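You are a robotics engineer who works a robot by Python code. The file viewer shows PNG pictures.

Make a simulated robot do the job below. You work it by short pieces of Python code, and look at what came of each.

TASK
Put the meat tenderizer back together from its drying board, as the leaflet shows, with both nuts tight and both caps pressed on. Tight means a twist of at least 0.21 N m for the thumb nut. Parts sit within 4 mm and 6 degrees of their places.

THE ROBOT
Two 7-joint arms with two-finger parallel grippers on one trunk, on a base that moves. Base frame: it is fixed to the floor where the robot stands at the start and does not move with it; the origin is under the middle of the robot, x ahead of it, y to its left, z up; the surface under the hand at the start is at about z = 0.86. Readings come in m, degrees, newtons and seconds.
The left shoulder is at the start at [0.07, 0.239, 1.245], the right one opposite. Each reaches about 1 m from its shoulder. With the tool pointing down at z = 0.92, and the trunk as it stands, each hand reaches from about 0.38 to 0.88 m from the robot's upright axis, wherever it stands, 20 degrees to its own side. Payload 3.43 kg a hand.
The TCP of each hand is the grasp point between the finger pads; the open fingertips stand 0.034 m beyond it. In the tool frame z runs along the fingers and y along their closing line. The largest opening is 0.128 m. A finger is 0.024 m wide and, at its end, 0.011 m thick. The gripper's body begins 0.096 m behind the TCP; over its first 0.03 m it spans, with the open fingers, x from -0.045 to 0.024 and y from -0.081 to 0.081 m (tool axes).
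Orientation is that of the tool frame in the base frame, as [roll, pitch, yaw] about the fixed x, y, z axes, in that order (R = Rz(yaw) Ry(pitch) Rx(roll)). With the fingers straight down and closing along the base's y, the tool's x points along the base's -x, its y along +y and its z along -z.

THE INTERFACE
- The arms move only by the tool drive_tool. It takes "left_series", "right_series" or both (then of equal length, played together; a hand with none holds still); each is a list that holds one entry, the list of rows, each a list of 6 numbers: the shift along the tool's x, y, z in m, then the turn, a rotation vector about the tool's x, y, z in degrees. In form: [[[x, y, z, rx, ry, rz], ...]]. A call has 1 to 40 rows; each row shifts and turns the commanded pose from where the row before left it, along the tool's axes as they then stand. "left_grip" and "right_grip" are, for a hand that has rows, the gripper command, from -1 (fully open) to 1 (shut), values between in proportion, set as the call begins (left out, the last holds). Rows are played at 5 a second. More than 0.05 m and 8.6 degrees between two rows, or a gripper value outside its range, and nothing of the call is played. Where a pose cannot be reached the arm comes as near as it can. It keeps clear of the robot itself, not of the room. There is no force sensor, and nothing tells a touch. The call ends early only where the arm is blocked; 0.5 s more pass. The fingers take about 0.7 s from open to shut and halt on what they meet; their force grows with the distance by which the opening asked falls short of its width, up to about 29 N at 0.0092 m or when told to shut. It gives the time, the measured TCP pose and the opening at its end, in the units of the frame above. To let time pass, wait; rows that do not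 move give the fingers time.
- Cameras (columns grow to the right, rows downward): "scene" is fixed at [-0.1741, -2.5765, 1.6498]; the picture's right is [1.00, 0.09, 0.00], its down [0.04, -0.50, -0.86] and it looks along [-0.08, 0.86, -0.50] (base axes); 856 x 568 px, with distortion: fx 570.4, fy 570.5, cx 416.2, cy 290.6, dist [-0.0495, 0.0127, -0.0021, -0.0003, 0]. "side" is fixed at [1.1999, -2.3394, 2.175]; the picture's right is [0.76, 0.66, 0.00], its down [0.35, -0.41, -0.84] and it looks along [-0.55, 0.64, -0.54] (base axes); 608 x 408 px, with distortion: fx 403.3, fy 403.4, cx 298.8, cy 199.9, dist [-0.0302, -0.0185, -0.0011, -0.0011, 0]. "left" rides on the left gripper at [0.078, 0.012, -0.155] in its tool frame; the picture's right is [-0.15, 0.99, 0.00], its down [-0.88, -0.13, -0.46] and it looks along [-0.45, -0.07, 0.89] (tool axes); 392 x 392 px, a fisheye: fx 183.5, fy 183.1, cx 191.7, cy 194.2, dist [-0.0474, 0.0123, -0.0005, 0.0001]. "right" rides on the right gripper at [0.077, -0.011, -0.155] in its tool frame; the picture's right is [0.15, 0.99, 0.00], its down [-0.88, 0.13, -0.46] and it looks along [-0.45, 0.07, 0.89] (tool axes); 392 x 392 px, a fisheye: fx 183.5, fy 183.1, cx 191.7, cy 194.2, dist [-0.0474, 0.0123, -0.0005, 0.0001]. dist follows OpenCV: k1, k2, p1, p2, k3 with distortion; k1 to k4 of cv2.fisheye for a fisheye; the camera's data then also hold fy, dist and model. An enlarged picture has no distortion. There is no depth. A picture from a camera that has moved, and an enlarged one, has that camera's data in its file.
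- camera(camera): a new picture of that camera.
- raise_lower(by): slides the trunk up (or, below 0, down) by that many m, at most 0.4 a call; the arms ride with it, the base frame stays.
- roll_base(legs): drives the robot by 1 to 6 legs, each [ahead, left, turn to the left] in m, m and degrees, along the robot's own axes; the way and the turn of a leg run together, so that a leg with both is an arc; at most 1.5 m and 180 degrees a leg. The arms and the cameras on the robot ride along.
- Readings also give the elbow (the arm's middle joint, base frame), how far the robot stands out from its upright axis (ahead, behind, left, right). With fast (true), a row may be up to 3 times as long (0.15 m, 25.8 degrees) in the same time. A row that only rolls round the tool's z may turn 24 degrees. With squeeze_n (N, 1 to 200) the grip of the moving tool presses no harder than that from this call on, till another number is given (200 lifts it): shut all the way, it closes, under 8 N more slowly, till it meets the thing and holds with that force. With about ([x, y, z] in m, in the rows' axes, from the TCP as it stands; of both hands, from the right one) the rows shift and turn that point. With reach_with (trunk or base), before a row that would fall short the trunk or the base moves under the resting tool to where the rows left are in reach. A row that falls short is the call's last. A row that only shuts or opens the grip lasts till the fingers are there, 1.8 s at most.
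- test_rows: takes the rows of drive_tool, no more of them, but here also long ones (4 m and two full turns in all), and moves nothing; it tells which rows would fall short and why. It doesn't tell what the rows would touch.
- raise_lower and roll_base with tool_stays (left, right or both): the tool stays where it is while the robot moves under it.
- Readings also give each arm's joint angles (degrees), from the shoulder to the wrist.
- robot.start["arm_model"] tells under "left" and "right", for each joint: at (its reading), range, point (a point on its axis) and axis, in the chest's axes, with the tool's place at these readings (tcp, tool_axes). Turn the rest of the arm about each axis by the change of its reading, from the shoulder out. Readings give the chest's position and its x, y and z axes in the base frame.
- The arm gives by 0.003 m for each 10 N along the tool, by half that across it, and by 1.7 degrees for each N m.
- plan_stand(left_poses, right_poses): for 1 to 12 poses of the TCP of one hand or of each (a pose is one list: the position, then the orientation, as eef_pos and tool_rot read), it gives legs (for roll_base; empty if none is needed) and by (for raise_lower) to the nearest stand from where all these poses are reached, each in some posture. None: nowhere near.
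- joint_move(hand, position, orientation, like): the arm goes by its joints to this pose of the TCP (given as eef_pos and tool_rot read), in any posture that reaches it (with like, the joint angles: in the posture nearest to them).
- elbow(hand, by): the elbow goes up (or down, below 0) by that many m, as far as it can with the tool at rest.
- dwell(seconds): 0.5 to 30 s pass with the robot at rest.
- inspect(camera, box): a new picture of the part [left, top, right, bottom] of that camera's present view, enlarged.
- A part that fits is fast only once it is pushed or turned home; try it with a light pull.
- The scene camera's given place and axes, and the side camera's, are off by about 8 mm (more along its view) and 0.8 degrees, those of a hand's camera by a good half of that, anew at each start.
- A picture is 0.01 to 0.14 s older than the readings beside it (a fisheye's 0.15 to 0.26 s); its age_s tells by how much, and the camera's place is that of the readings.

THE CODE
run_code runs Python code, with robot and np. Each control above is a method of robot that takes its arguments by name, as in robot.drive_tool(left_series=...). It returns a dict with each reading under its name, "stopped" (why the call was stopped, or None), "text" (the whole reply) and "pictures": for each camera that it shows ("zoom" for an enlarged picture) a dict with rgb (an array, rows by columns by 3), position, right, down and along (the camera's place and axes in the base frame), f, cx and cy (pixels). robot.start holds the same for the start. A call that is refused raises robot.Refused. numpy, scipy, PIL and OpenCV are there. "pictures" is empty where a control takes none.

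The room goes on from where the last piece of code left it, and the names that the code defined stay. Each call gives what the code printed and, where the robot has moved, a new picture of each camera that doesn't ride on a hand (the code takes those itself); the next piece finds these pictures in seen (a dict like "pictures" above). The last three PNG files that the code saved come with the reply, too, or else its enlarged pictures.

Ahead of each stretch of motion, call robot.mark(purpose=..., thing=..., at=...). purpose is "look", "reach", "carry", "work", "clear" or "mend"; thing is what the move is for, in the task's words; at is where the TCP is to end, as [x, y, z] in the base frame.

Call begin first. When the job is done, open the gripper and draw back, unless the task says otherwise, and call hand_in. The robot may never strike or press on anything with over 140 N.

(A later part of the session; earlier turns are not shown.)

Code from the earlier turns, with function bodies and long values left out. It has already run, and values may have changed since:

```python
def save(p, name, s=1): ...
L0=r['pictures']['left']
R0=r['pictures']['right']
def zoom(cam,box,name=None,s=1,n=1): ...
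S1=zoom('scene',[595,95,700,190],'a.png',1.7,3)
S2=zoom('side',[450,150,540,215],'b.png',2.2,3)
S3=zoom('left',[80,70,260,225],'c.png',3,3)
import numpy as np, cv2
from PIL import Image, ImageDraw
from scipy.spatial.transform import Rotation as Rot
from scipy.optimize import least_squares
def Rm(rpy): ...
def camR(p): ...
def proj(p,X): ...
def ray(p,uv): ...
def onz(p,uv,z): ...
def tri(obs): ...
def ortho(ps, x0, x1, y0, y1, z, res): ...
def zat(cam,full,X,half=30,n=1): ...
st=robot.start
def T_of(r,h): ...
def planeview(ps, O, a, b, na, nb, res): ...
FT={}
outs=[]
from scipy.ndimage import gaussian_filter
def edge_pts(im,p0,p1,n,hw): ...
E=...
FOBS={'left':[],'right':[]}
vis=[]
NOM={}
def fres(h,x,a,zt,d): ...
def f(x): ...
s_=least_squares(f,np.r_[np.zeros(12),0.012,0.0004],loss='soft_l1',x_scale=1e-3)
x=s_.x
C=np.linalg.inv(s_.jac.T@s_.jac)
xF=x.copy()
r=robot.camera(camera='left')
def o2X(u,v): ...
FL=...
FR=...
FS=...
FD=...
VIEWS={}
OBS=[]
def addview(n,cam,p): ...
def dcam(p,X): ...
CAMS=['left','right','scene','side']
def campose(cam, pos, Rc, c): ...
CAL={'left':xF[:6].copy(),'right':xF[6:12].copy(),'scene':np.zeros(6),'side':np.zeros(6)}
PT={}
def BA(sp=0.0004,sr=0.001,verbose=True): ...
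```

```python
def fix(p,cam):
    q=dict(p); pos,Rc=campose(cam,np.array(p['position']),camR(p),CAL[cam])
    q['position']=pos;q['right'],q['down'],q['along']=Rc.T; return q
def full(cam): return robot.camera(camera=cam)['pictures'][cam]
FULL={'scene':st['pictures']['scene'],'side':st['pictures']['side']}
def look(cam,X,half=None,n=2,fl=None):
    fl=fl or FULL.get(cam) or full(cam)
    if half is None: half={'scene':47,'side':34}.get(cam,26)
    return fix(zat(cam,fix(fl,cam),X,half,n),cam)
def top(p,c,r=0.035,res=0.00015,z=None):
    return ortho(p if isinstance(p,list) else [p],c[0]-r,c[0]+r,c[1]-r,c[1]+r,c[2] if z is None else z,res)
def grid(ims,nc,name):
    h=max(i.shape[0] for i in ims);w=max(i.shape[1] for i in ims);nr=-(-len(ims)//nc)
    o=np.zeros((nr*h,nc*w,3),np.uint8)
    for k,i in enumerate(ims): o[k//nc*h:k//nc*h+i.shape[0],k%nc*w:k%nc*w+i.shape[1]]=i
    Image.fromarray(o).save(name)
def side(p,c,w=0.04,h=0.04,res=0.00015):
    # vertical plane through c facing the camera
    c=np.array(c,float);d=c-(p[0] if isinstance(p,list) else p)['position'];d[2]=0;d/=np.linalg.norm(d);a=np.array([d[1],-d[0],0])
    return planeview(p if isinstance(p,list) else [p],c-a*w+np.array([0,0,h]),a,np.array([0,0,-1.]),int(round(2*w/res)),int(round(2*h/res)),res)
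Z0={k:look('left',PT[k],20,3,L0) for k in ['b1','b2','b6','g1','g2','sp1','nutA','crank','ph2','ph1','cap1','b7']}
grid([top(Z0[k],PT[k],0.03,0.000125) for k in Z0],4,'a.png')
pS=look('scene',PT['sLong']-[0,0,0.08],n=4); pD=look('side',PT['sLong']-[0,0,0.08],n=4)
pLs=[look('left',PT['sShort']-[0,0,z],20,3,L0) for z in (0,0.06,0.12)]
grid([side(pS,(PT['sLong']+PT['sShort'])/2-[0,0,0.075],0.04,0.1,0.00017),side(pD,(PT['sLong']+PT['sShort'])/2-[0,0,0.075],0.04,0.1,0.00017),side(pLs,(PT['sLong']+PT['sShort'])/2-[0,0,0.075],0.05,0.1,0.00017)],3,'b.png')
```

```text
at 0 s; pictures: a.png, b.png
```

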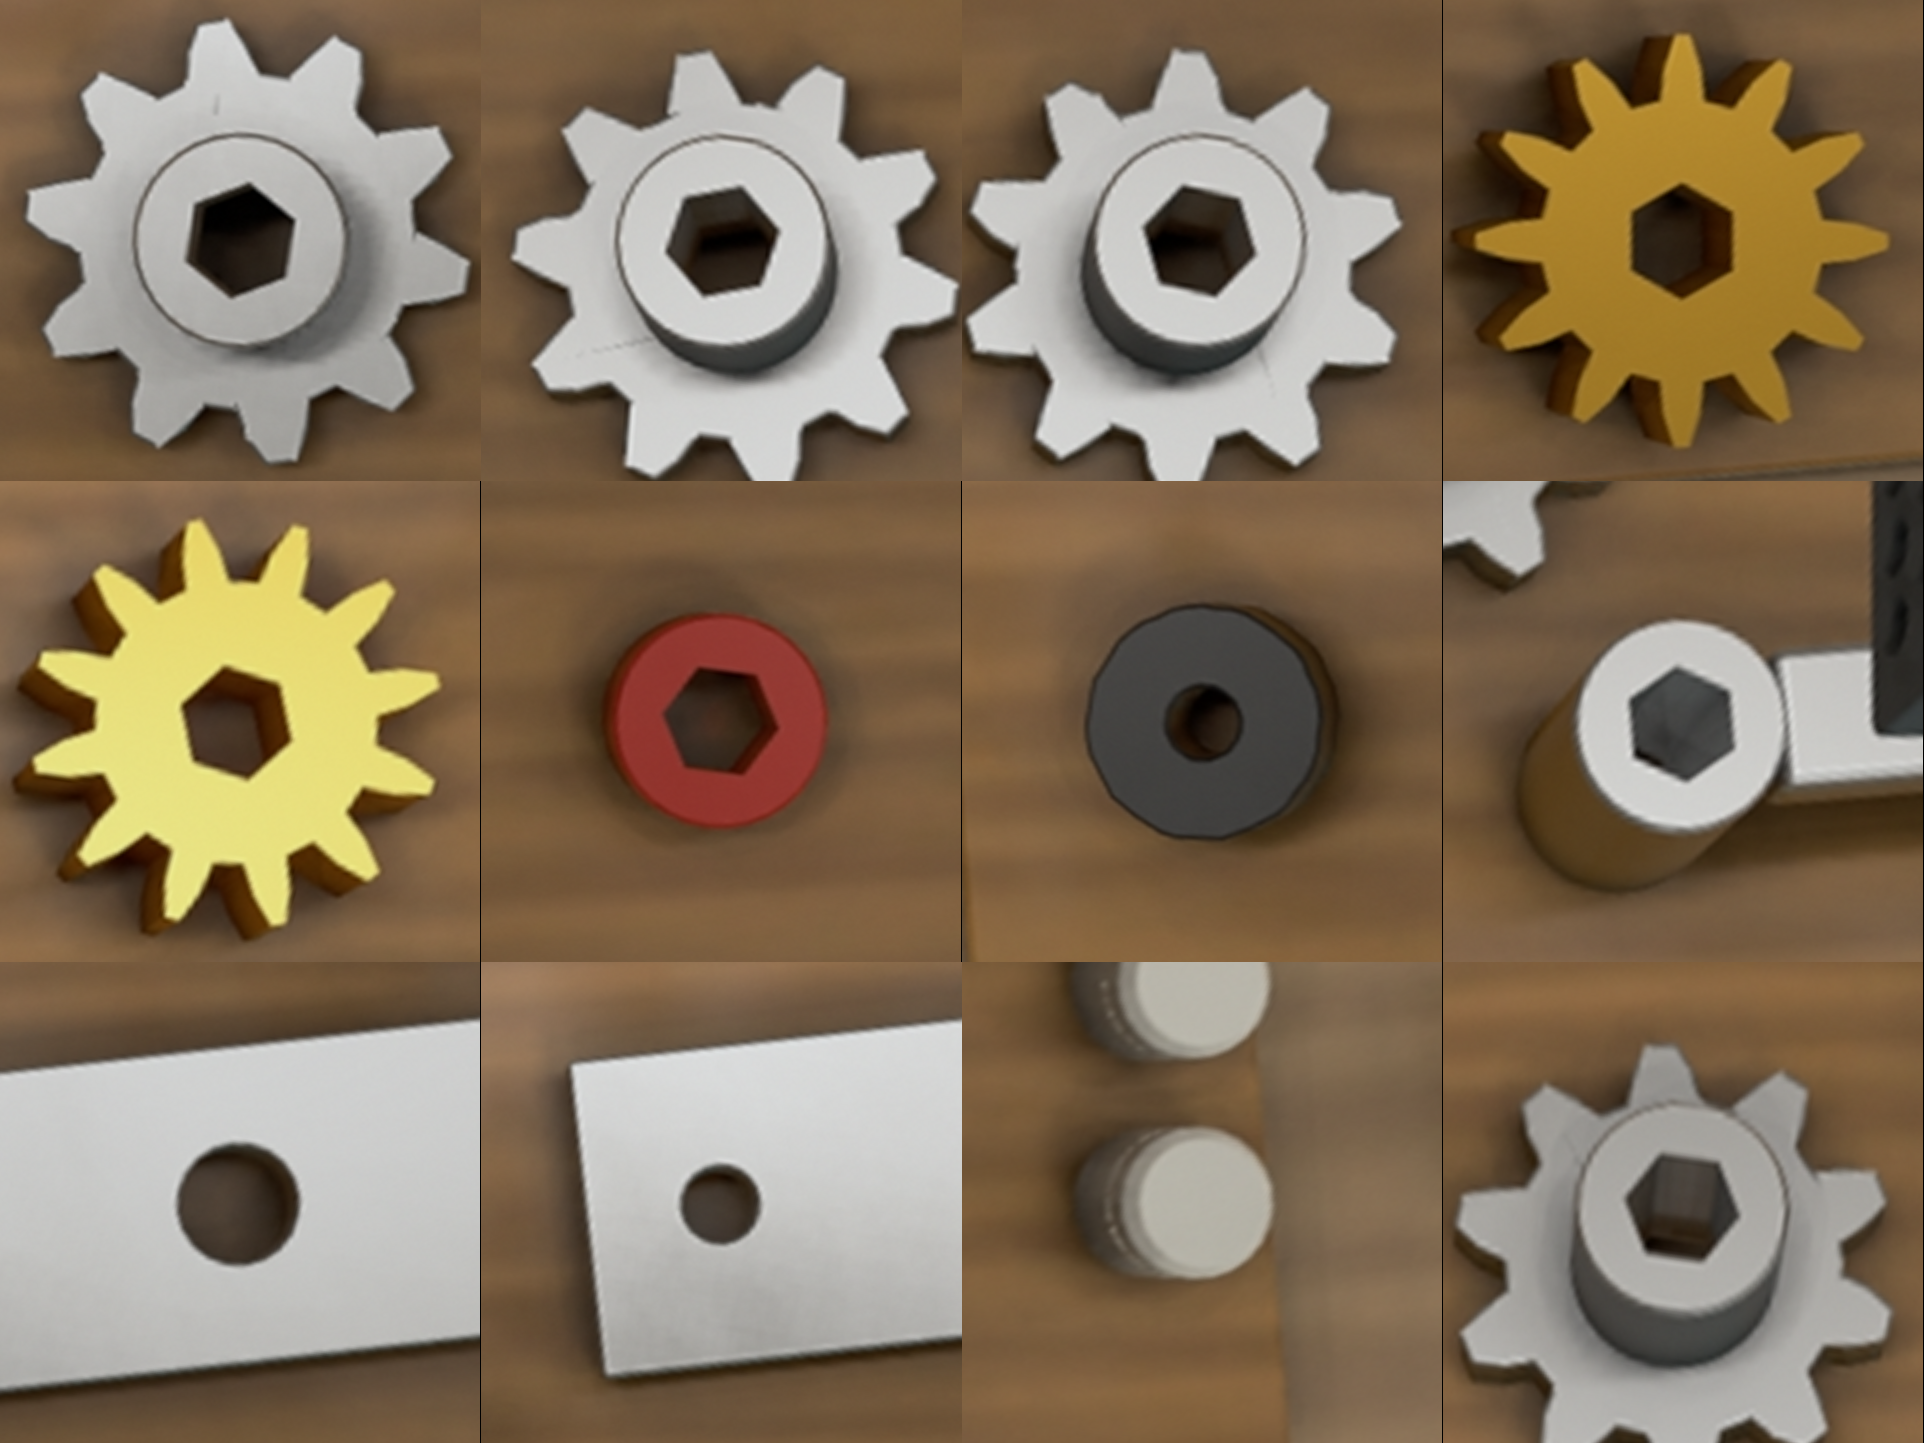

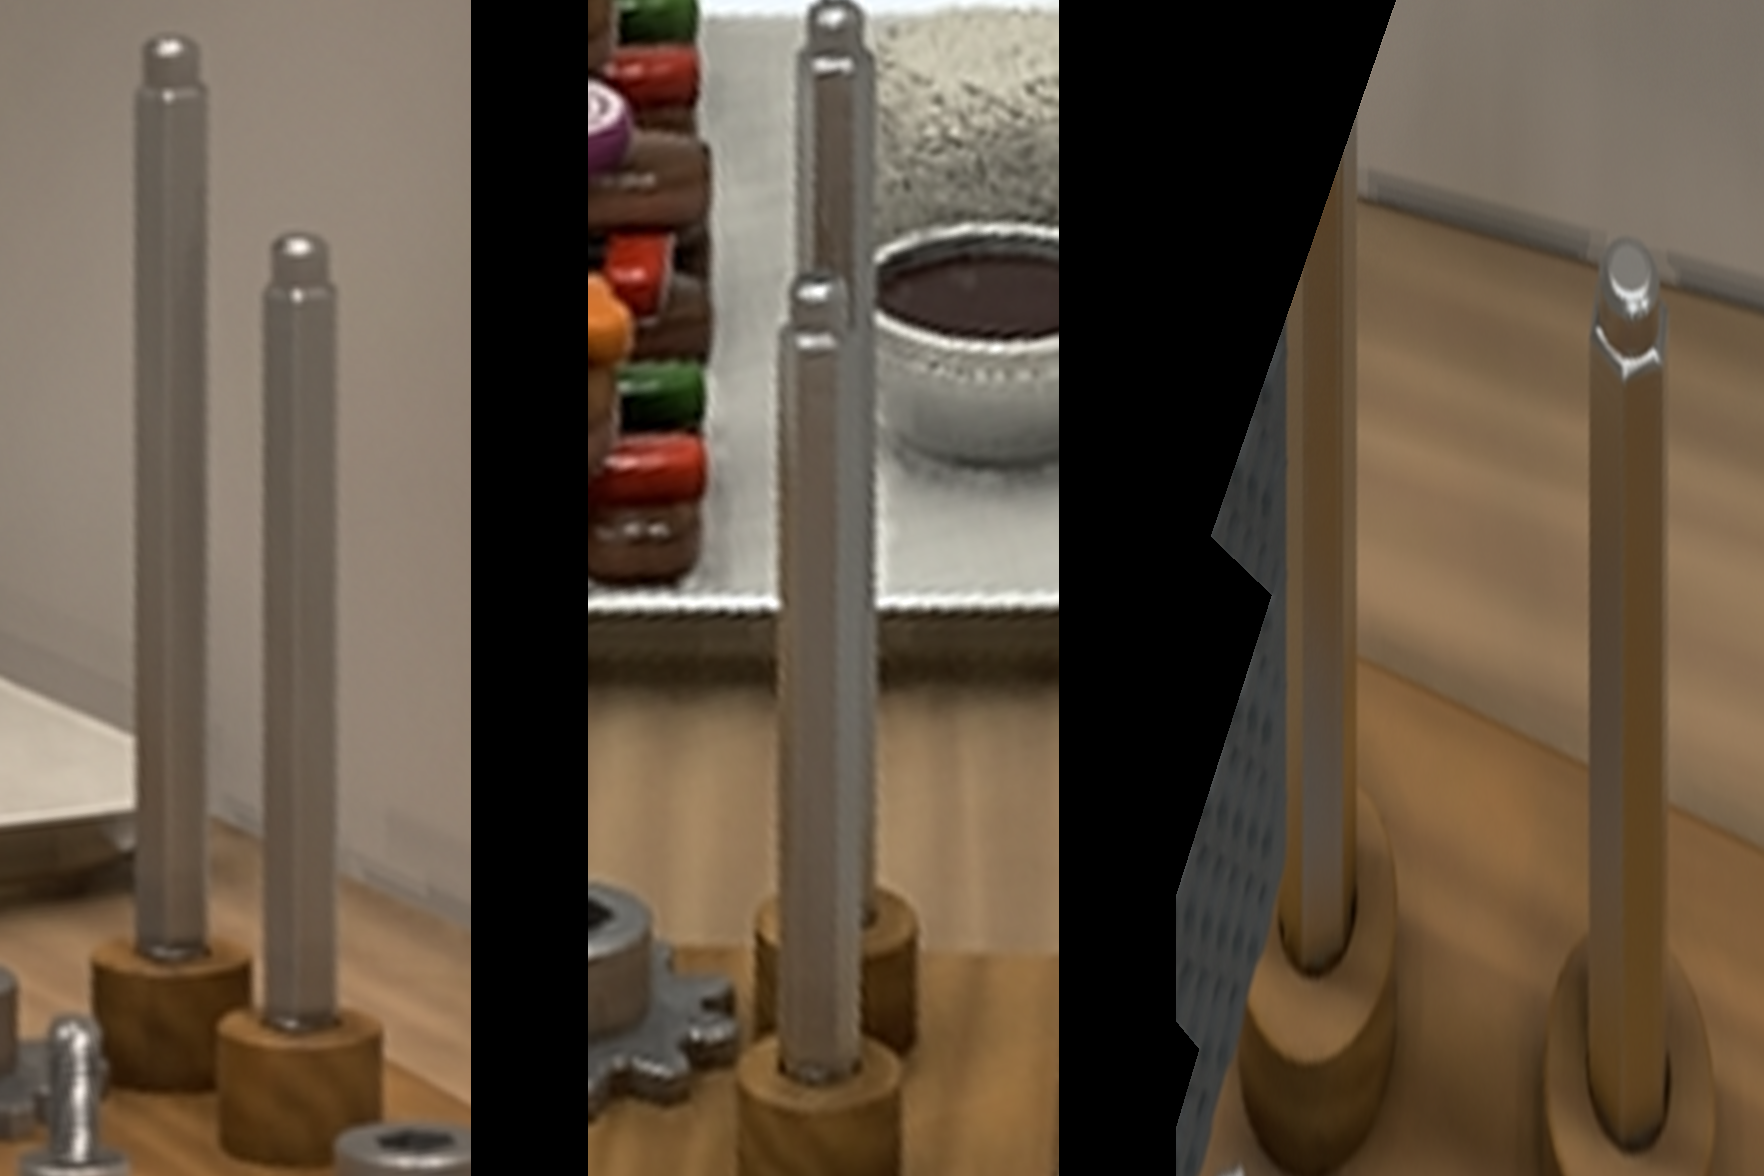

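```python
lib2=r'''
from scipy.spatial.transform import Slerp
def Rt(psi,tilt=0.):
    a=np.radians(psi);t=np.radians(tilt)
    x=np.array([np.cos(a),np.sin(a),0]);z=np.array([0,0,-1.])
    z2=np.cos(t)*z+np.sin(t)*x;x2=np.cos(t)*x-np.sin(t)*z
    return np.array([x2,np.cross(z2,x2),z2]).T
def rpy(R): return Rot.from_matrix(R).as_euler('xyz',degrees=True)
UP=np.array([0,0,1.])
def plan(cur,wps,acc=0.35,wmax=40.,n=None):
    # wps: (pos,R,speed m/s,blend m) -> poses at 5 Hz
    P=[np.array(cur[0],float)]+[np.array(w[0],float) for w in wps];Q=[cur[1]]+[w[1] for w in wps]
    m=len(wps);K=400
    rot=Rot.from_matrix(np.array(Q));sl=Slerp(np.arange(m+1),rot)
    Ls=[max(np.linalg.norm(P[i+1]-P[i]),(rot[i].inv()*rot[i+1]).magnitude()*0.2,1e-6) for i in range(m)]
    s=np.linspace(0,m,m*K+1);X=np.stack([np.interp(s,np.arange(m+1),np.array(P)[:,j]) for j in range(3)],1)
    V=np.array([wps[min(int(t),m-1)][2] for t in s],float)
    for i in range(1,m):
        b=wps[i-1][3] if len(wps[i-1])>3 else 0
        if b>0:
            f0=min(b/Ls[i-1],0.5);f1=min(b/Ls[i],0.5)
            A=P[i]+(P[i-1]-P[i])*f0;B=P[i]+(P[i+1]-P[i])*f1
            k=(s>=i-f0)&(s<=i+f1);u=np.where(s[k]<i,0.5*(s[k]-(i-f0))/f0,0.5+0.5*(s[k]-i)/f1)[:,None]
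            X[k]=(1-u)**2*A+2*u*(1-u)*P[i]+u*u*B
    Rs=sl(s);dl=np.linalg.norm(np.diff(X,axis=0),axis=1);da=(Rs[:-1].inv()*Rs[1:]).magnitude()
    ds=np.maximum(np.maximum(dl,da*0.2),1e-9)
    v=np.minimum(V[1:]*ds/np.maximum(dl,1e-12),np.radians(wmax)*ds/np.maximum(da,1e-12));v=np.minimum(v,0.3)
    v=np.r_[0.02,v];v[-1]=min(v[-1],0.02)
    for i in range(1,len(v)): v[i]=min(v[i],np.sqrt(v[i-1]**2+2*acc*ds[i-1]))
    for i in range(len(v)-2,-1,-1): v[i]=min(v[i],np.sqrt(v[i+1]**2+2*acc*ds[i]))
    T=np.r_[0,np.cumsum(ds/(0.5*(v[1:]+v[:-1])))]
    N=max(int(np.ceil(T[-1]/0.2)),1,n or 0);ts=np.linspace(0,T[-1],N+1)[1:];ss=np.clip(np.interp(ts,T,s),0,m)
    Xs=np.stack([np.interp(ss,s,X[:,j]) for j in range(3)],1)
    return list(zip(Xs,sl(ss).as_matrix()))
def rows(cur,poses):
    out=[];p,R=cur
    for q,S in poses:
        out.append([float(v) for v in np.r_[R.T@(q-p),Rot.from_matrix(R.T@S).as_rotvec(degrees=True)]]);p,R=q,S
    return out
def gcmd(w): return float(np.clip(1-2*w/0.128,-1,1))
'''
open('/workdir/lib2.py','w').write(lib2); exec(lib2)
CMD={h:T_of(st,h) for h in ('left','right')}
LAST=st
def report(r):
    for h in ('left','right'):
        p,R=T_of(r,h);e=Rot.from_matrix(R@CMD[h][1].T).as_rotvec(degrees=True)
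        print(h,p,'err mm',((p-CMD[h][0])*1e3).round(1),'deg',e.round(2),'w',r[h+'_gripper_width'],r[h+'_joint angles'])
    print('t',r['t'],'stopped',r['stopped'],'chest',r['chest position'])
def go(left=None,right=None,lw=None,rw=None,test=False,**kw):
    global LAST
    pk={k:kw.pop(k) for k in ('acc','wmax') if k in kw}
    W={h:w for h,w in (('left',left),('right',right)) if w is not None}
    n=max(len(plan(CMD[h],w,**pk)) for h,w in W.items())
    PS={h:plan(CMD[h],w,n=n,**pk) for h,w in W.items()}
    a={h+'_series':[rows(CMD[h],PS[h])] for h in W}
    if test:
        print(n,'rows'); r=robot.test_rows(**a); print(r['text']); return r
    if lw is not None: a['left_grip']=gcmd(lw)
    if rw is not None: a['right_grip']=gcmd(rw)
    r=robot.drive_tool(**a,**kw)
    for h in W: CMD[h]=PS[h][-1]
    LAST=r; print(n,'rows'); report(r)
    if r['stopped']: print(r['text'])
    return r
q=fix(S3,'left'); print('wall',onz(q,np.array([[460,1165],[1050,1020]])/3,0.86))
AZ=4.9
R1=Rt(AZ,12); G=np.array([0.8222,0.433,1.0]); Pg=G-R1@np.array([0,0,0.015])
p0=CMD['left'][0]
Pa=Pg+[0,0,0.085]
wl=[(p0+(Pa-p0)*0.5+[0,0,0.02],Rt(272,6),0.2,0.05),(Pa,R1,0.2,0.02),(Pg,R1,0.1)]
RO=Rt(45,75); PO=np.array([0.455,-0.35,0.98])
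wr=[(PO,RO,0.2)]
r=go(left=wl,right=wr,test=True)
```

```text
wall [[1.0005 0.0396 0.86  ]
 [0.9347 0.4704 0.86  ]]
29 rows
every row is in reach
at 0 s; pictures: scene, side
```

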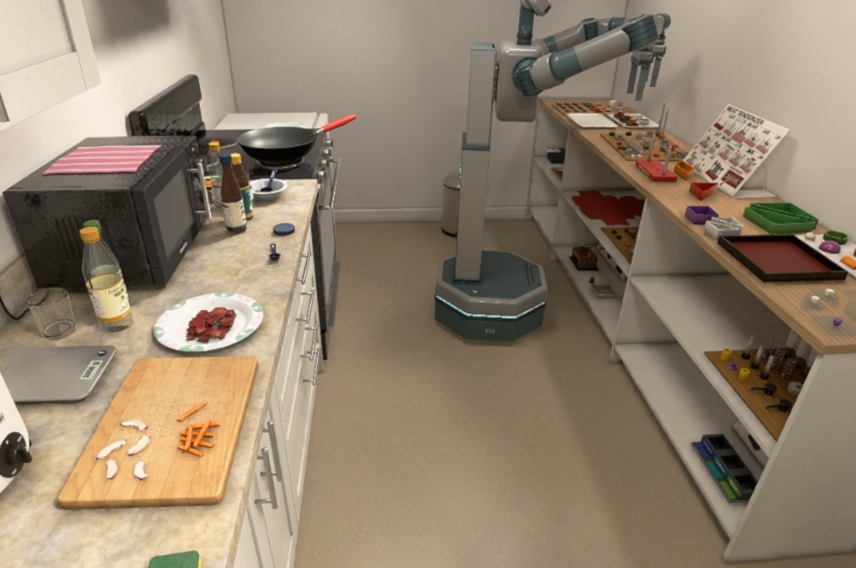

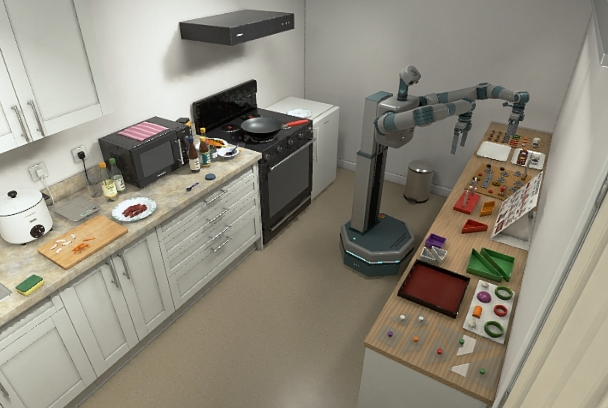

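```python
def pose(p,R): return [float(v) for v in np.r_[p,rpy(R)]]
ps=[pose([0.65,-0.173,0.92],Rt(20,24)),pose([0.65,-0.128,1.09],Rt(5,24)),pose([0.657,-0.2386,1.03],Rt(90,0)),pose([0.657,-0.2386,1.03],Rt(270,0)),pose([0.83,0.08,0.91],Rt(30,24)),pose([0.77,0.426,0.91],Rt(-25,24)),pose([0.585,0.412,0.91],Rt(90,0)),pose([0.575,0.1,0.91],Rt(0,24)),pose([0.65,-0.15,1.02],Rt(95,0)),pose([0.65,-0.15,1.02],Rt(275,0))]
r=robot.plan_stand(left_poses=ps,right_poses=[pose(PO,RO)]); print(r['text'])
am=st['arm_model']
def fk(h,q):
    m=am[h];pts=[np.array(a,float) for a in m['point']];ax=[np.array(a,float) for a in m['axis']]
    R=np.eye(3);t=np.zeros(3);J=[]
    for i in range(7):
        J.append(R@pts[i]+t)
        Ri=Rot.from_rotvec(ax[i]/np.linalg.norm(ax[i])*np.radians(q[i]-m['at'][i])).as_matrix()
        t=R@(pts[i]-Ri@pts[i])+t;R=R@Ri
    return R@np.array(m['tcp'])+t,R@np.array(m['tool_axes']).T,np.array(J)
print(fk('left',st['left_joint angles'])[:2])
```

```text
legs: [[0.075, -0.075, 0.0], [0.0, 0.0, -15.0]]
by: 0.1
(array([ 0.6747,  0.3075, -0.059 ]), array([[-1.    ,  0.0005,  0.0073],
       [ 0.0005,  1.    ,  0.0005],
       [-0.0073,  0.0005, -1.    ]]))
at 0 s; pictures: scene, side
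```

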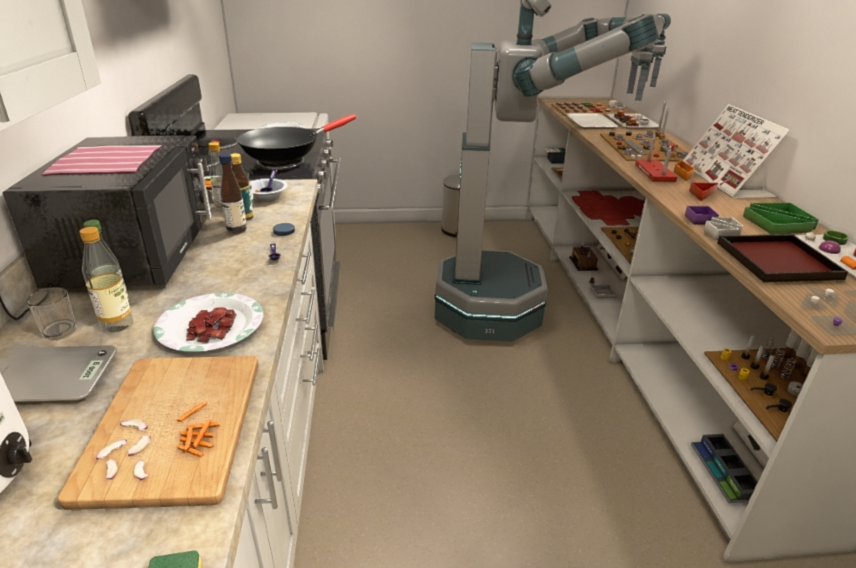

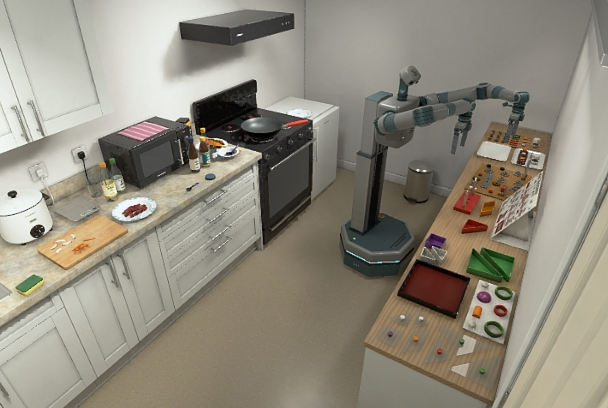

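```python
for q in ps:
    print(np.round(q,3), robot.plan_stand(left_poses=[q])['text'].replace('\n',' '))
print(robot.plan_stand(right_poses=[pose(PO,RO)])['text'])
def trows(h,seq):
    r=robot.test_rows(**{h+'_series':[rows(CMD[h],seq)]}); return r['text']
mid=(np.array([0.7,0.3,1.18]),Rt(272,6))
for q in ps:
    print(np.round(q,3),trows('left',[mid,(np.array([0.7,0.2,1.12]),Rt(0,10)),(np.array(q[:3]),Rm(q[3:]))]))
```

```text
[  0.65   -0.173   0.92  180.    -24.     20.   ] legs: [[0.0, 0.0, -15.0]] by: 0.0
[  0.65   -0.128   1.09  180.    -24.      5.   ] legs: [[0.0, 0.0, -15.0]] by: 0.0
[  0.657  -0.239   1.03  180.      0.     90.   ] legs: [[0.075, -0.15, 0.0]] by: 0.0
[  0.657  -0.239   1.03  180.      0.    -90.   ] legs: [[0.075, -0.15, 0.0]] by: 0.0
[  0.83   0.08   0.91 180.   -24.    30.  ] legs: [[0.15, 0.0, 0.0]] by: 0.0
[  0.77    0.426   0.91  180.    -24.    -25.   ] legs: [[0.075, 0.0, 0.0]] by: 0.0
[  0.585   0.412   0.91  180.      0.     90.   ] legs: [] by: 0.0
[  0.575   0.1     0.91  180.    -24.      0.   ] legs: [] by: 0.0
[  0.65  -0.15   1.02 180.     0.    95.  ] legs: [[0.075, -0.075, 0.0]] by: 0.0
[  0.65  -0.15   1.02 180.     0.   -85.  ] legs: [[0.075, -0.075, 0.0]] by: 0.0
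legs: []
by: 0.0
[  0.65   -0.173   0.92  180.    -24.     20.   ] left hand would fall short: row 3 (row 3: the arm would meet the other arm; short by 0.081 m and 5.0 degrees; another posture of the arm reaches the last pose; with reach_with the robot looks for a place from which the rows are in reach)
[  0.65   -0.128   1.09  180.    -24.      5.   ] left hand would fall short: row 3 (row 3: the arm would meet the other arm; short by 0.083 m and 4.0 degrees; the last pose is in reach with the trunk moved by 0.15 m; with reach_with the robot looks for a place from which the rows are in reach)
[  0.657  -0.239   1.03  180.      0.     90.   ] left hand would fall short: row 3 (row 3: the arm would meet the other arm; short by 0.041 m and 8.0 degrees; no clear posture reaches the last pose from here; it does with the base 0.0 m ahead and -0.1 to the left; it does with the tool turned by [-30.0, 0.0, 0.0] degrees about the base axes; with reach_with the robot looks for a place from which the rows are in reach)
[  0.657  -0.239   1.03  180.      0.    -90.   ] left hand would fall short: row 3 (row 3: the arm would meet the other arm; short by 0.041 m and 8.0 degrees; no clear posture reaches the last pose from here; it does with the base 0.0 m ahead and -0.1 to the left; it does with the tool turned by [-30.0, 0.0, 0.0] degrees about the base axes; with reach_with the robot looks for a place from which the rows are in reach)
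[  0.83   0.08   0.91 180.   -24.    30.  ] every row is in reach
[  0.77    0.426   0.91  180.    -24.    -25.   ] every row is in reach
[  0.585   0.412   0.91  180.      0.     90.   ] every row is in reach
[  0.575   0.1     0.91  180.    -24.      0.   ] every row is in reach
[  0.65  -0.15   1.02 180.     0.    95.  ] every row is in reach
[  0.65  -0.15   1.02 180.     0.   -85.  ] every row is in reach
at 0 s; pictures: scene, side
```

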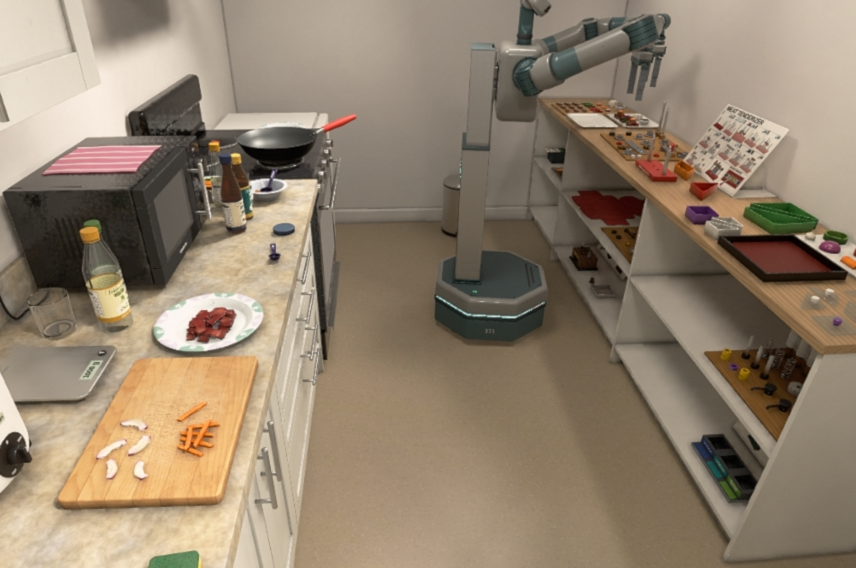

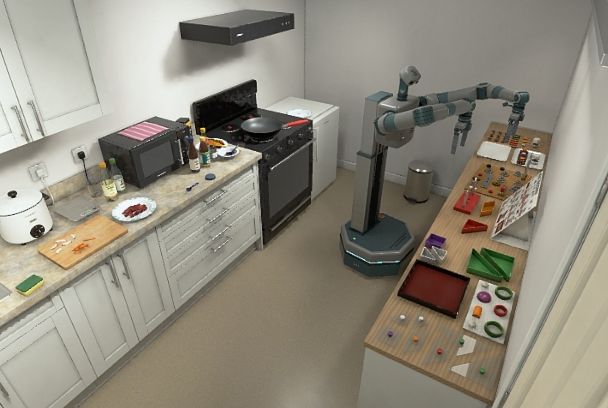

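```python
def trows2(seqL,seqR):
    n=max(len(seqL),len(seqR)); a=rows(CMD['left'],seqL);b=rows(CMD['right'],seqR)
    a+= [[0.]*6]*(n-len(a)); b+=[[0.]*6]*(n-len(b))
    return robot.test_rows(left_series=[a],right_series=[b])['text']
for q in ps[:4]:
    print(np.round(q,3),trows2([mid,(np.array([0.7,0.2,1.12]),Rt(0,10)),(np.array(q[:3]),Rm(q[3:]))],[(PO,RO)]))
for y in (-0.2386,-0.063):
  for a0,a1 in ((90,-80),(60,-110),(0,-170),(120,-50)):
    N=np.array([0.657,y,1.03])
    print(y,a0,a1,trows2([mid,(np.array([0.7,0.2,1.12]),Rt(0,10)),(N,Rt(a0)),(N,Rt((a0+a1)/2)),(N,Rt(a1))],[(PO,RO)]))
```

```text
[  0.65   -0.173   0.92  180.    -24.     20.   ] every row is in reach
[  0.65   -0.128   1.09  180.    -24.      5.   ] every row is in reach
[  0.657  -0.239   1.03  180.      0.     90.   ] left hand would fall short: row 3 (row 3: joint 2 at its end (1 is at the shoulder); short by 0.009 m and 2.0 degrees; no clear posture reaches the last pose from here; it does with the base 0.0 m ahead and -0.1 to the left; it does with the tool turned by [-30.0, 0.0, 0.0] degrees about the base axes; with reach_with the robot looks for a place from which the rows are in reach)
[  0.657  -0.239   1.03  180.      0.    -90.   ] left hand would fall short: row 3 (row 3: joint 2 at its end (1 is at the shoulder); short by 0.008 m and 2.0 degrees; no clear posture reaches the last pose from here; it does with the base 0.0 m ahead and -0.1 to the left; it does with the tool turned by [-30.0, 0.0, 0.0] degrees about the base axes; with reach_with the robot looks for a place from which the rows are in reach)
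-0.2386 90 -80 left hand would fall short: row 3, 4, 5 (row 3: joint 2 at its end (1 is at the shoulder); short by 0.009 m and 2.0 degrees; no clear posture reaches the last pose from here; it does with the base 0.0 m ahead and -0.1 to the left; it does with the tool turned by [-15.0, -3.0, 0.0] degrees about the base axes; with reach_with the robot looks for a place from which the rows are in reach)
-0.2386 60 -110 left hand would fall short: row 3, 4, 5 (row 3: joint 2 at its end (1 is at the shoulder); short by 0.012 m and 1.0 degrees; no clear posture reaches the last pose from here; it does with the base 0.0 m ahead and -0.1 to the left; it does with the tool turned by [-14.0, -6.0, 0.0] degrees about the base axes; with reach_with the robot looks for a place from which the rows are in reach)
-0.2386 0 -170 left hand would fall short: row 3, 4, 5 (row 3: joint 2 at its end (1 is at the shoulder); short by 0.01 m and 0.0 degrees; no clear posture reaches the last pose from here; it does with the base 0.0 m ahead and -0.1 to the left; it does with the tool turned by [-15.0, -3.0, 0.0] degrees about the base axes; with reach_with the robot looks for a place from which the rows are in reach)
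-0.2386 120 -50 left hand would fall short: row 3, 4, 5 (row 3: joint 2, 7 at its end (1 is at the shoulder); short by 0.017 m and 4.0 degrees; no clear posture reaches the last pose from here; it does with the base 0.0 m ahead and -0.1 to the left; it does with the tool turned by [-30.0, 3.0, 0.0] degrees about the base axes; with reach_with the robot looks for a place from which the rows are in reach)
-0.063 90 -80 every row is in reach
-0.063 60 -110 every row is in reach
-0.063 0 -170 every row is in reach
-0.063 120 -50 every row is in reach
at 0 s; pictures: scene, side
```

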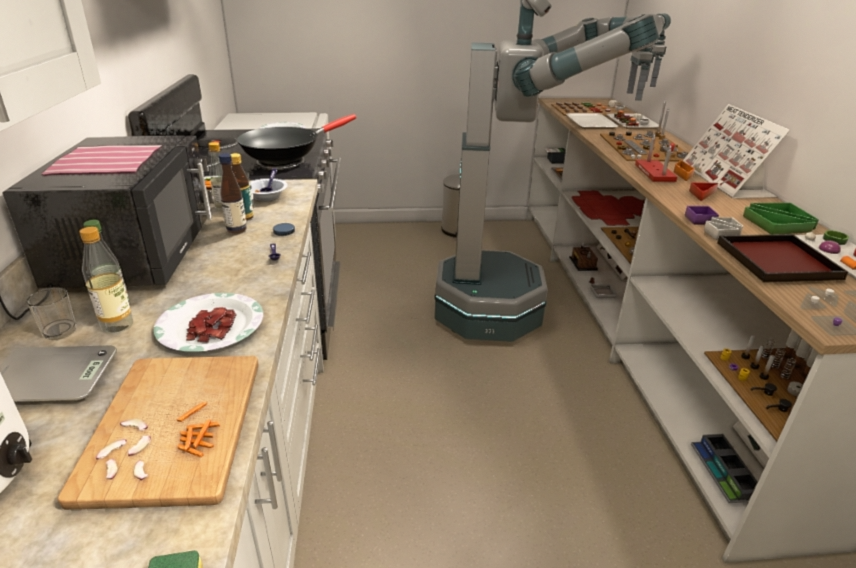

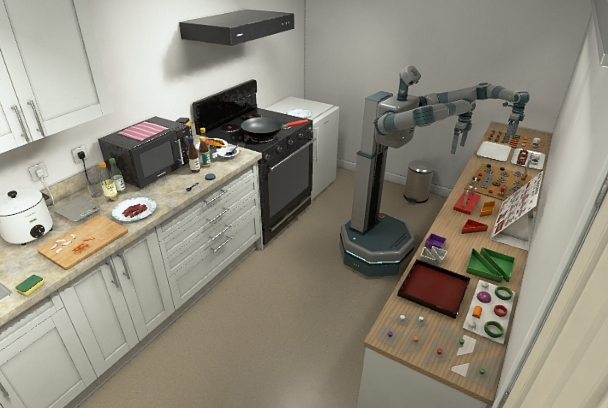

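```python
robot.mark(purpose='reach',thing='long shaft',at=[float(v) for v in Pg])
r=robot.roll_base(legs=[[0.075,-0.05,-15.0]],tool_stays='left'); print(r['text'])
LAST=r
CMD={h:T_of(r,h) for h in ('left','right')}
L1=full('left');R1_=full('right')
for h,P in (('left',L1),('right',R1_)):
    p,R=T_of(r,h); print(h,(P['position']-p)@R,Rot.from_matrix(R.T@camR(P)@NOM[h][1].T).as_rotvec(degrees=True))
Z1={k:look('left',PT[k],20,2,L1) for k in ['b1','b2','b6','g1','g2','sp1','nutA','crank','ph2','ph1','cap1','b7']}
grid([top(Z1[k],PT[k],0.03,0.000125) for k in Z1],4,'a.png')
```

```text
t: 3.1
left_eef_pos: [0.683, 0.3106, 1.1786]
left_tool_rot: [-180.0, 0.1, 180.0]
left_gripper_width: 0.1282
left_joint angles: [114.7, 74.4, -93.6, 102.4, -79.0, 108.0, -135.6]
left_elbow: [0.4306, 0.5104, 1.3037]
right_eef_pos: [0.5288, -0.3003, 1.2007]
right_tool_rot: [-179.8, -0.1, 165.0]
right_gripper_width: 0.1281
right_joint angles: [121.5, 31.7, -100.2, 111.3, -62.8, 87.1, -103.4]
right_elbow: [0.3369, -0.5816, 1.4393]
trunk travel left (down, up): [-0.727, 0.213]
robot x, y, heading: [0.0665, -0.0588, -14.6]
stands out: [0.557, 0.299, 0.716, 0.508]
chest position: [0.0705, -0.0583, 1.2459]
chest axes: [[0.9662, -0.2579, -0.0037], [0.2579, 0.9662, -0.0013], [0.0039, 0.0003, 1.0]]
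left [ 0.075   0.013  -0.1555] [0.1112 0.1541 0.134 ]
right [ 0.0769 -0.0112 -0.1563] [-0.1898  0.0788  0.0404]
at 3 s; pictures: scene, side, a.png
```

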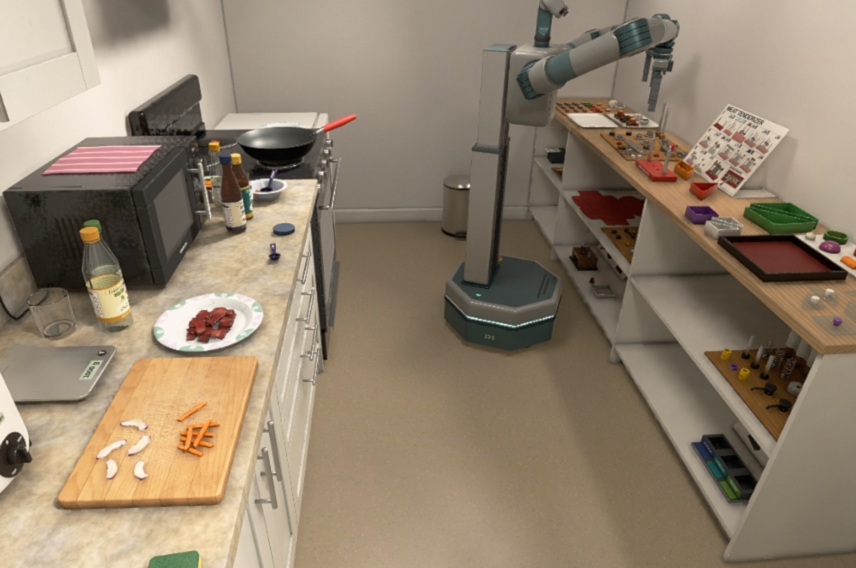

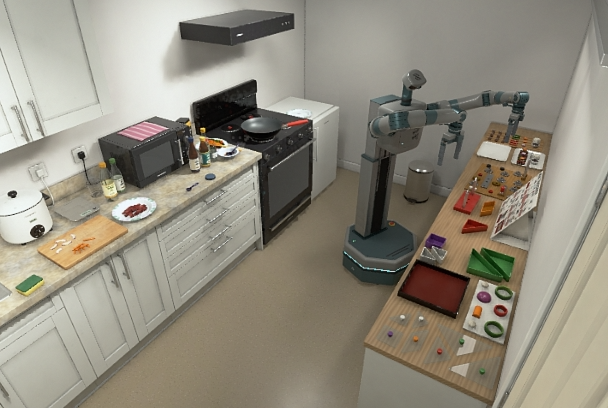

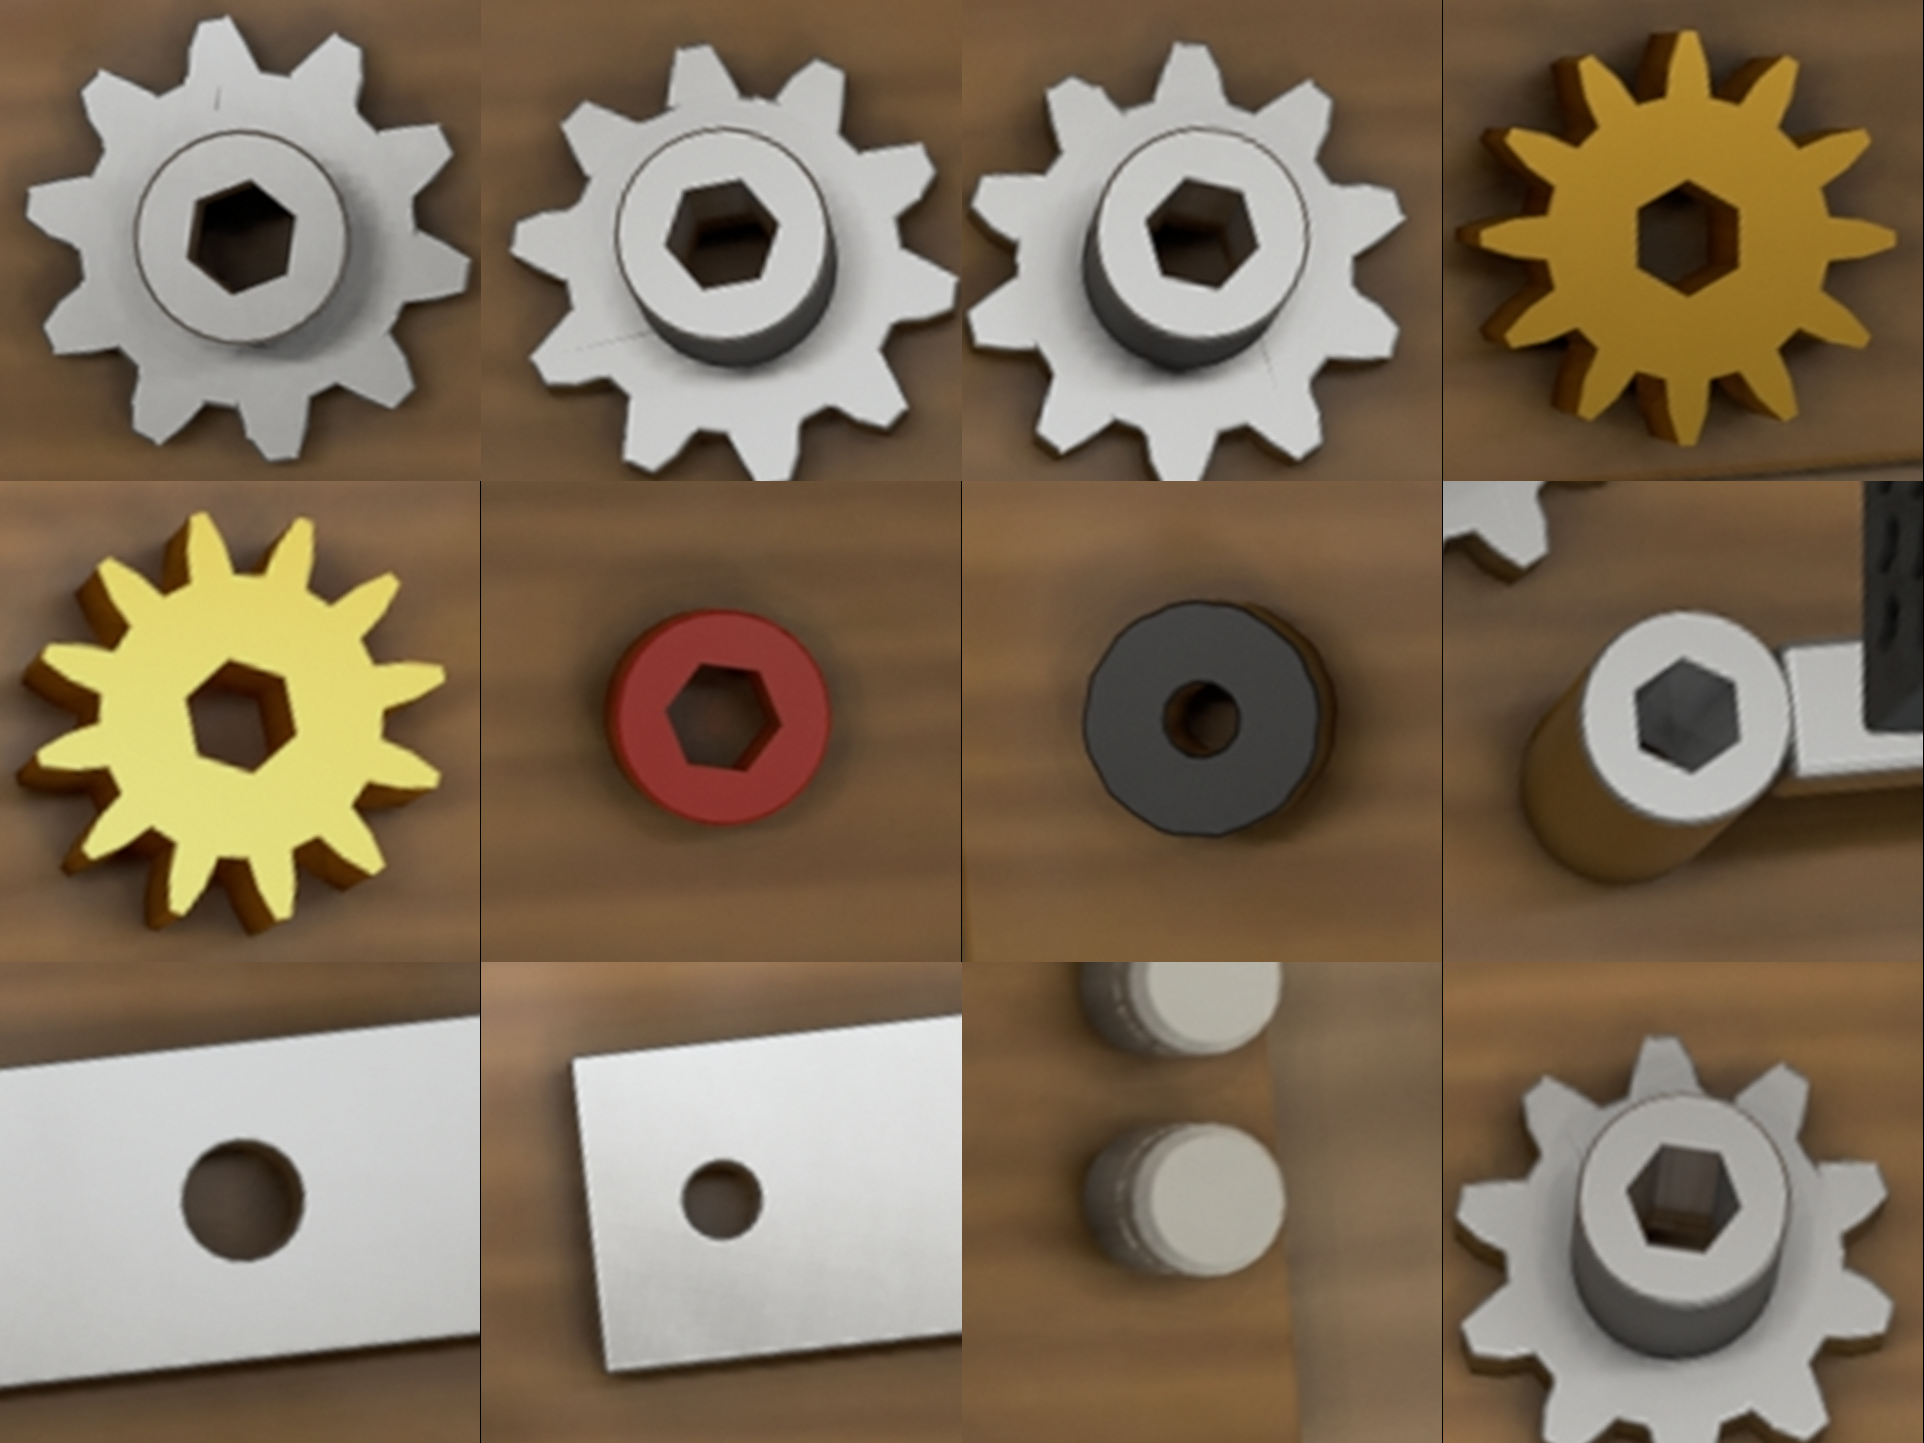

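```python
def nomR(sg):
    a=np.radians(8.4)*sg;t=np.radians(27.2)
    rt=np.array([-np.sin(a),np.cos(a),0]);al=np.array([-np.sin(t)*np.cos(a),-np.sin(t)*np.sin(a),np.cos(t)])
    return np.array([rt,np.cross(al,rt),al]).T
old=dict(NOM)
NOM['left']=(np.array([0.0777,0.0118,-0.155]),nomR(1));NOM['right']=(np.array([0.0773,-0.0113,-0.155]),nomR(-1))
for h in NOM: print(h,Rot.from_matrix(old[h][1]@NOM[h][1].T).as_rotvec(degrees=True))
s=BA(0.0007,0.0015)
def toolpose(p,h):
    R=camR(p)@NOM[h][1].T;U,_,Vt=np.linalg.svd(R);R=U@Vt
    return np.array(p['position'])-R@NOM[h][0],R
for h,P in (('left',L1),('right',R1_)):
    CMD[h]=toolpose(P,h);print(CMD[h][0],rpy(CMD[h][1]))
G=np.r_[PT['sLong'][:2],1.0]; Pg=G-R1@np.array([0,0,0.015]); Pa=Pg+[0,0,0.085]; p0=CMD['left'][0]
wl=[(p0+(Pa-p0)*0.5+[0,0,0.02],Rt(272,6),0.2,0.05),(Pa,R1,0.2,0.02),(Pg,R1,0.1)]
PO=np.array([0.455,-0.35,0.98]);wr=[(PO,RO,0.2)]
r=go(left=wl,right=wr,test=True)
for q in ps:
    print(np.round(q,3),trows2([mid,(np.array([0.7,0.2,1.12]),Rt(0,10)),(np.array(q[:3]),Rm(q[3:]))],[(PO,RO)]))
```

```text
left [-0.0496 -0.0381  0.0244]
right [ 0.0893  0.0247 -0.1143]
left [ 4.4   2.05 -0.09] [-0.333  0.271 -0.373] sd [0.44 0.37 0.93] [0.067 0.094 0.112]
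right [ 1.41 -4.32 -2.21] [-0.066 -0.787 -0.171] sd [0.42 0.33 0.94] [0.06  0.091 0.105]
scene [-3.64  9.78 -4.92] [-0.254 -0.655 -0.221] sd [5.91 7.86 6.68] [0.146 0.2   0.137]
side [  8.5  -10.81  11.8 ] [-0.005  0.174 -0.162] sd [6.95 6.86 7.73] [0.155 0.209 0.146]
rms 0.5881769383896622 [0.0118 0.0002] []
  L0 [ 0.03 -0.09  0.36] [-0.045  0.011  0.025]
  R0 [-0.04  0.09 -0.37] [ 0.011  0.012 -0.007]
  S [-0.01  0.03 -0.02] [-0.004 -0.007 -0.003]
  D [ 0.02 -0.03  0.03] [-0.     0.003 -0.002]
[0.6853 0.3114 1.179 ] [-179.9384   -0.0158  179.8415]
[ 0.529  -0.2998  1.2019] [-179.9008   -0.2036  165.0737]
29 rows
every row is in reach
[  0.65   -0.173   0.92  180.    -24.     20.   ] every row is in reach
[  0.65   -0.128   1.09  180.    -24.      5.   ] every row is in reach
[  0.657  -0.239   1.03  180.      0.     90.   ] every row is in reach
[  0.657  -0.239   1.03  180.      0.    -90.   ] every row is in reach
[  0.83   0.08   0.91 180.   -24.    30.  ] every row is in reach
[  0.77    0.426   0.91  180.    -24.    -25.   ] every row is in reach
[  0.585   0.412   0.91  180.      0.     90.   ] every row is in reach
[  0.575   0.1     0.91  180.    -24.      0.   ] every row is in reach
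[  0.65  -0.15   1.02 180.     0.    95.  ] every row is in reach
[  0.65  -0.15   1.02 180.     0.   -85.  ] every row is in reach
at 3 s; pictures: scene, side
```

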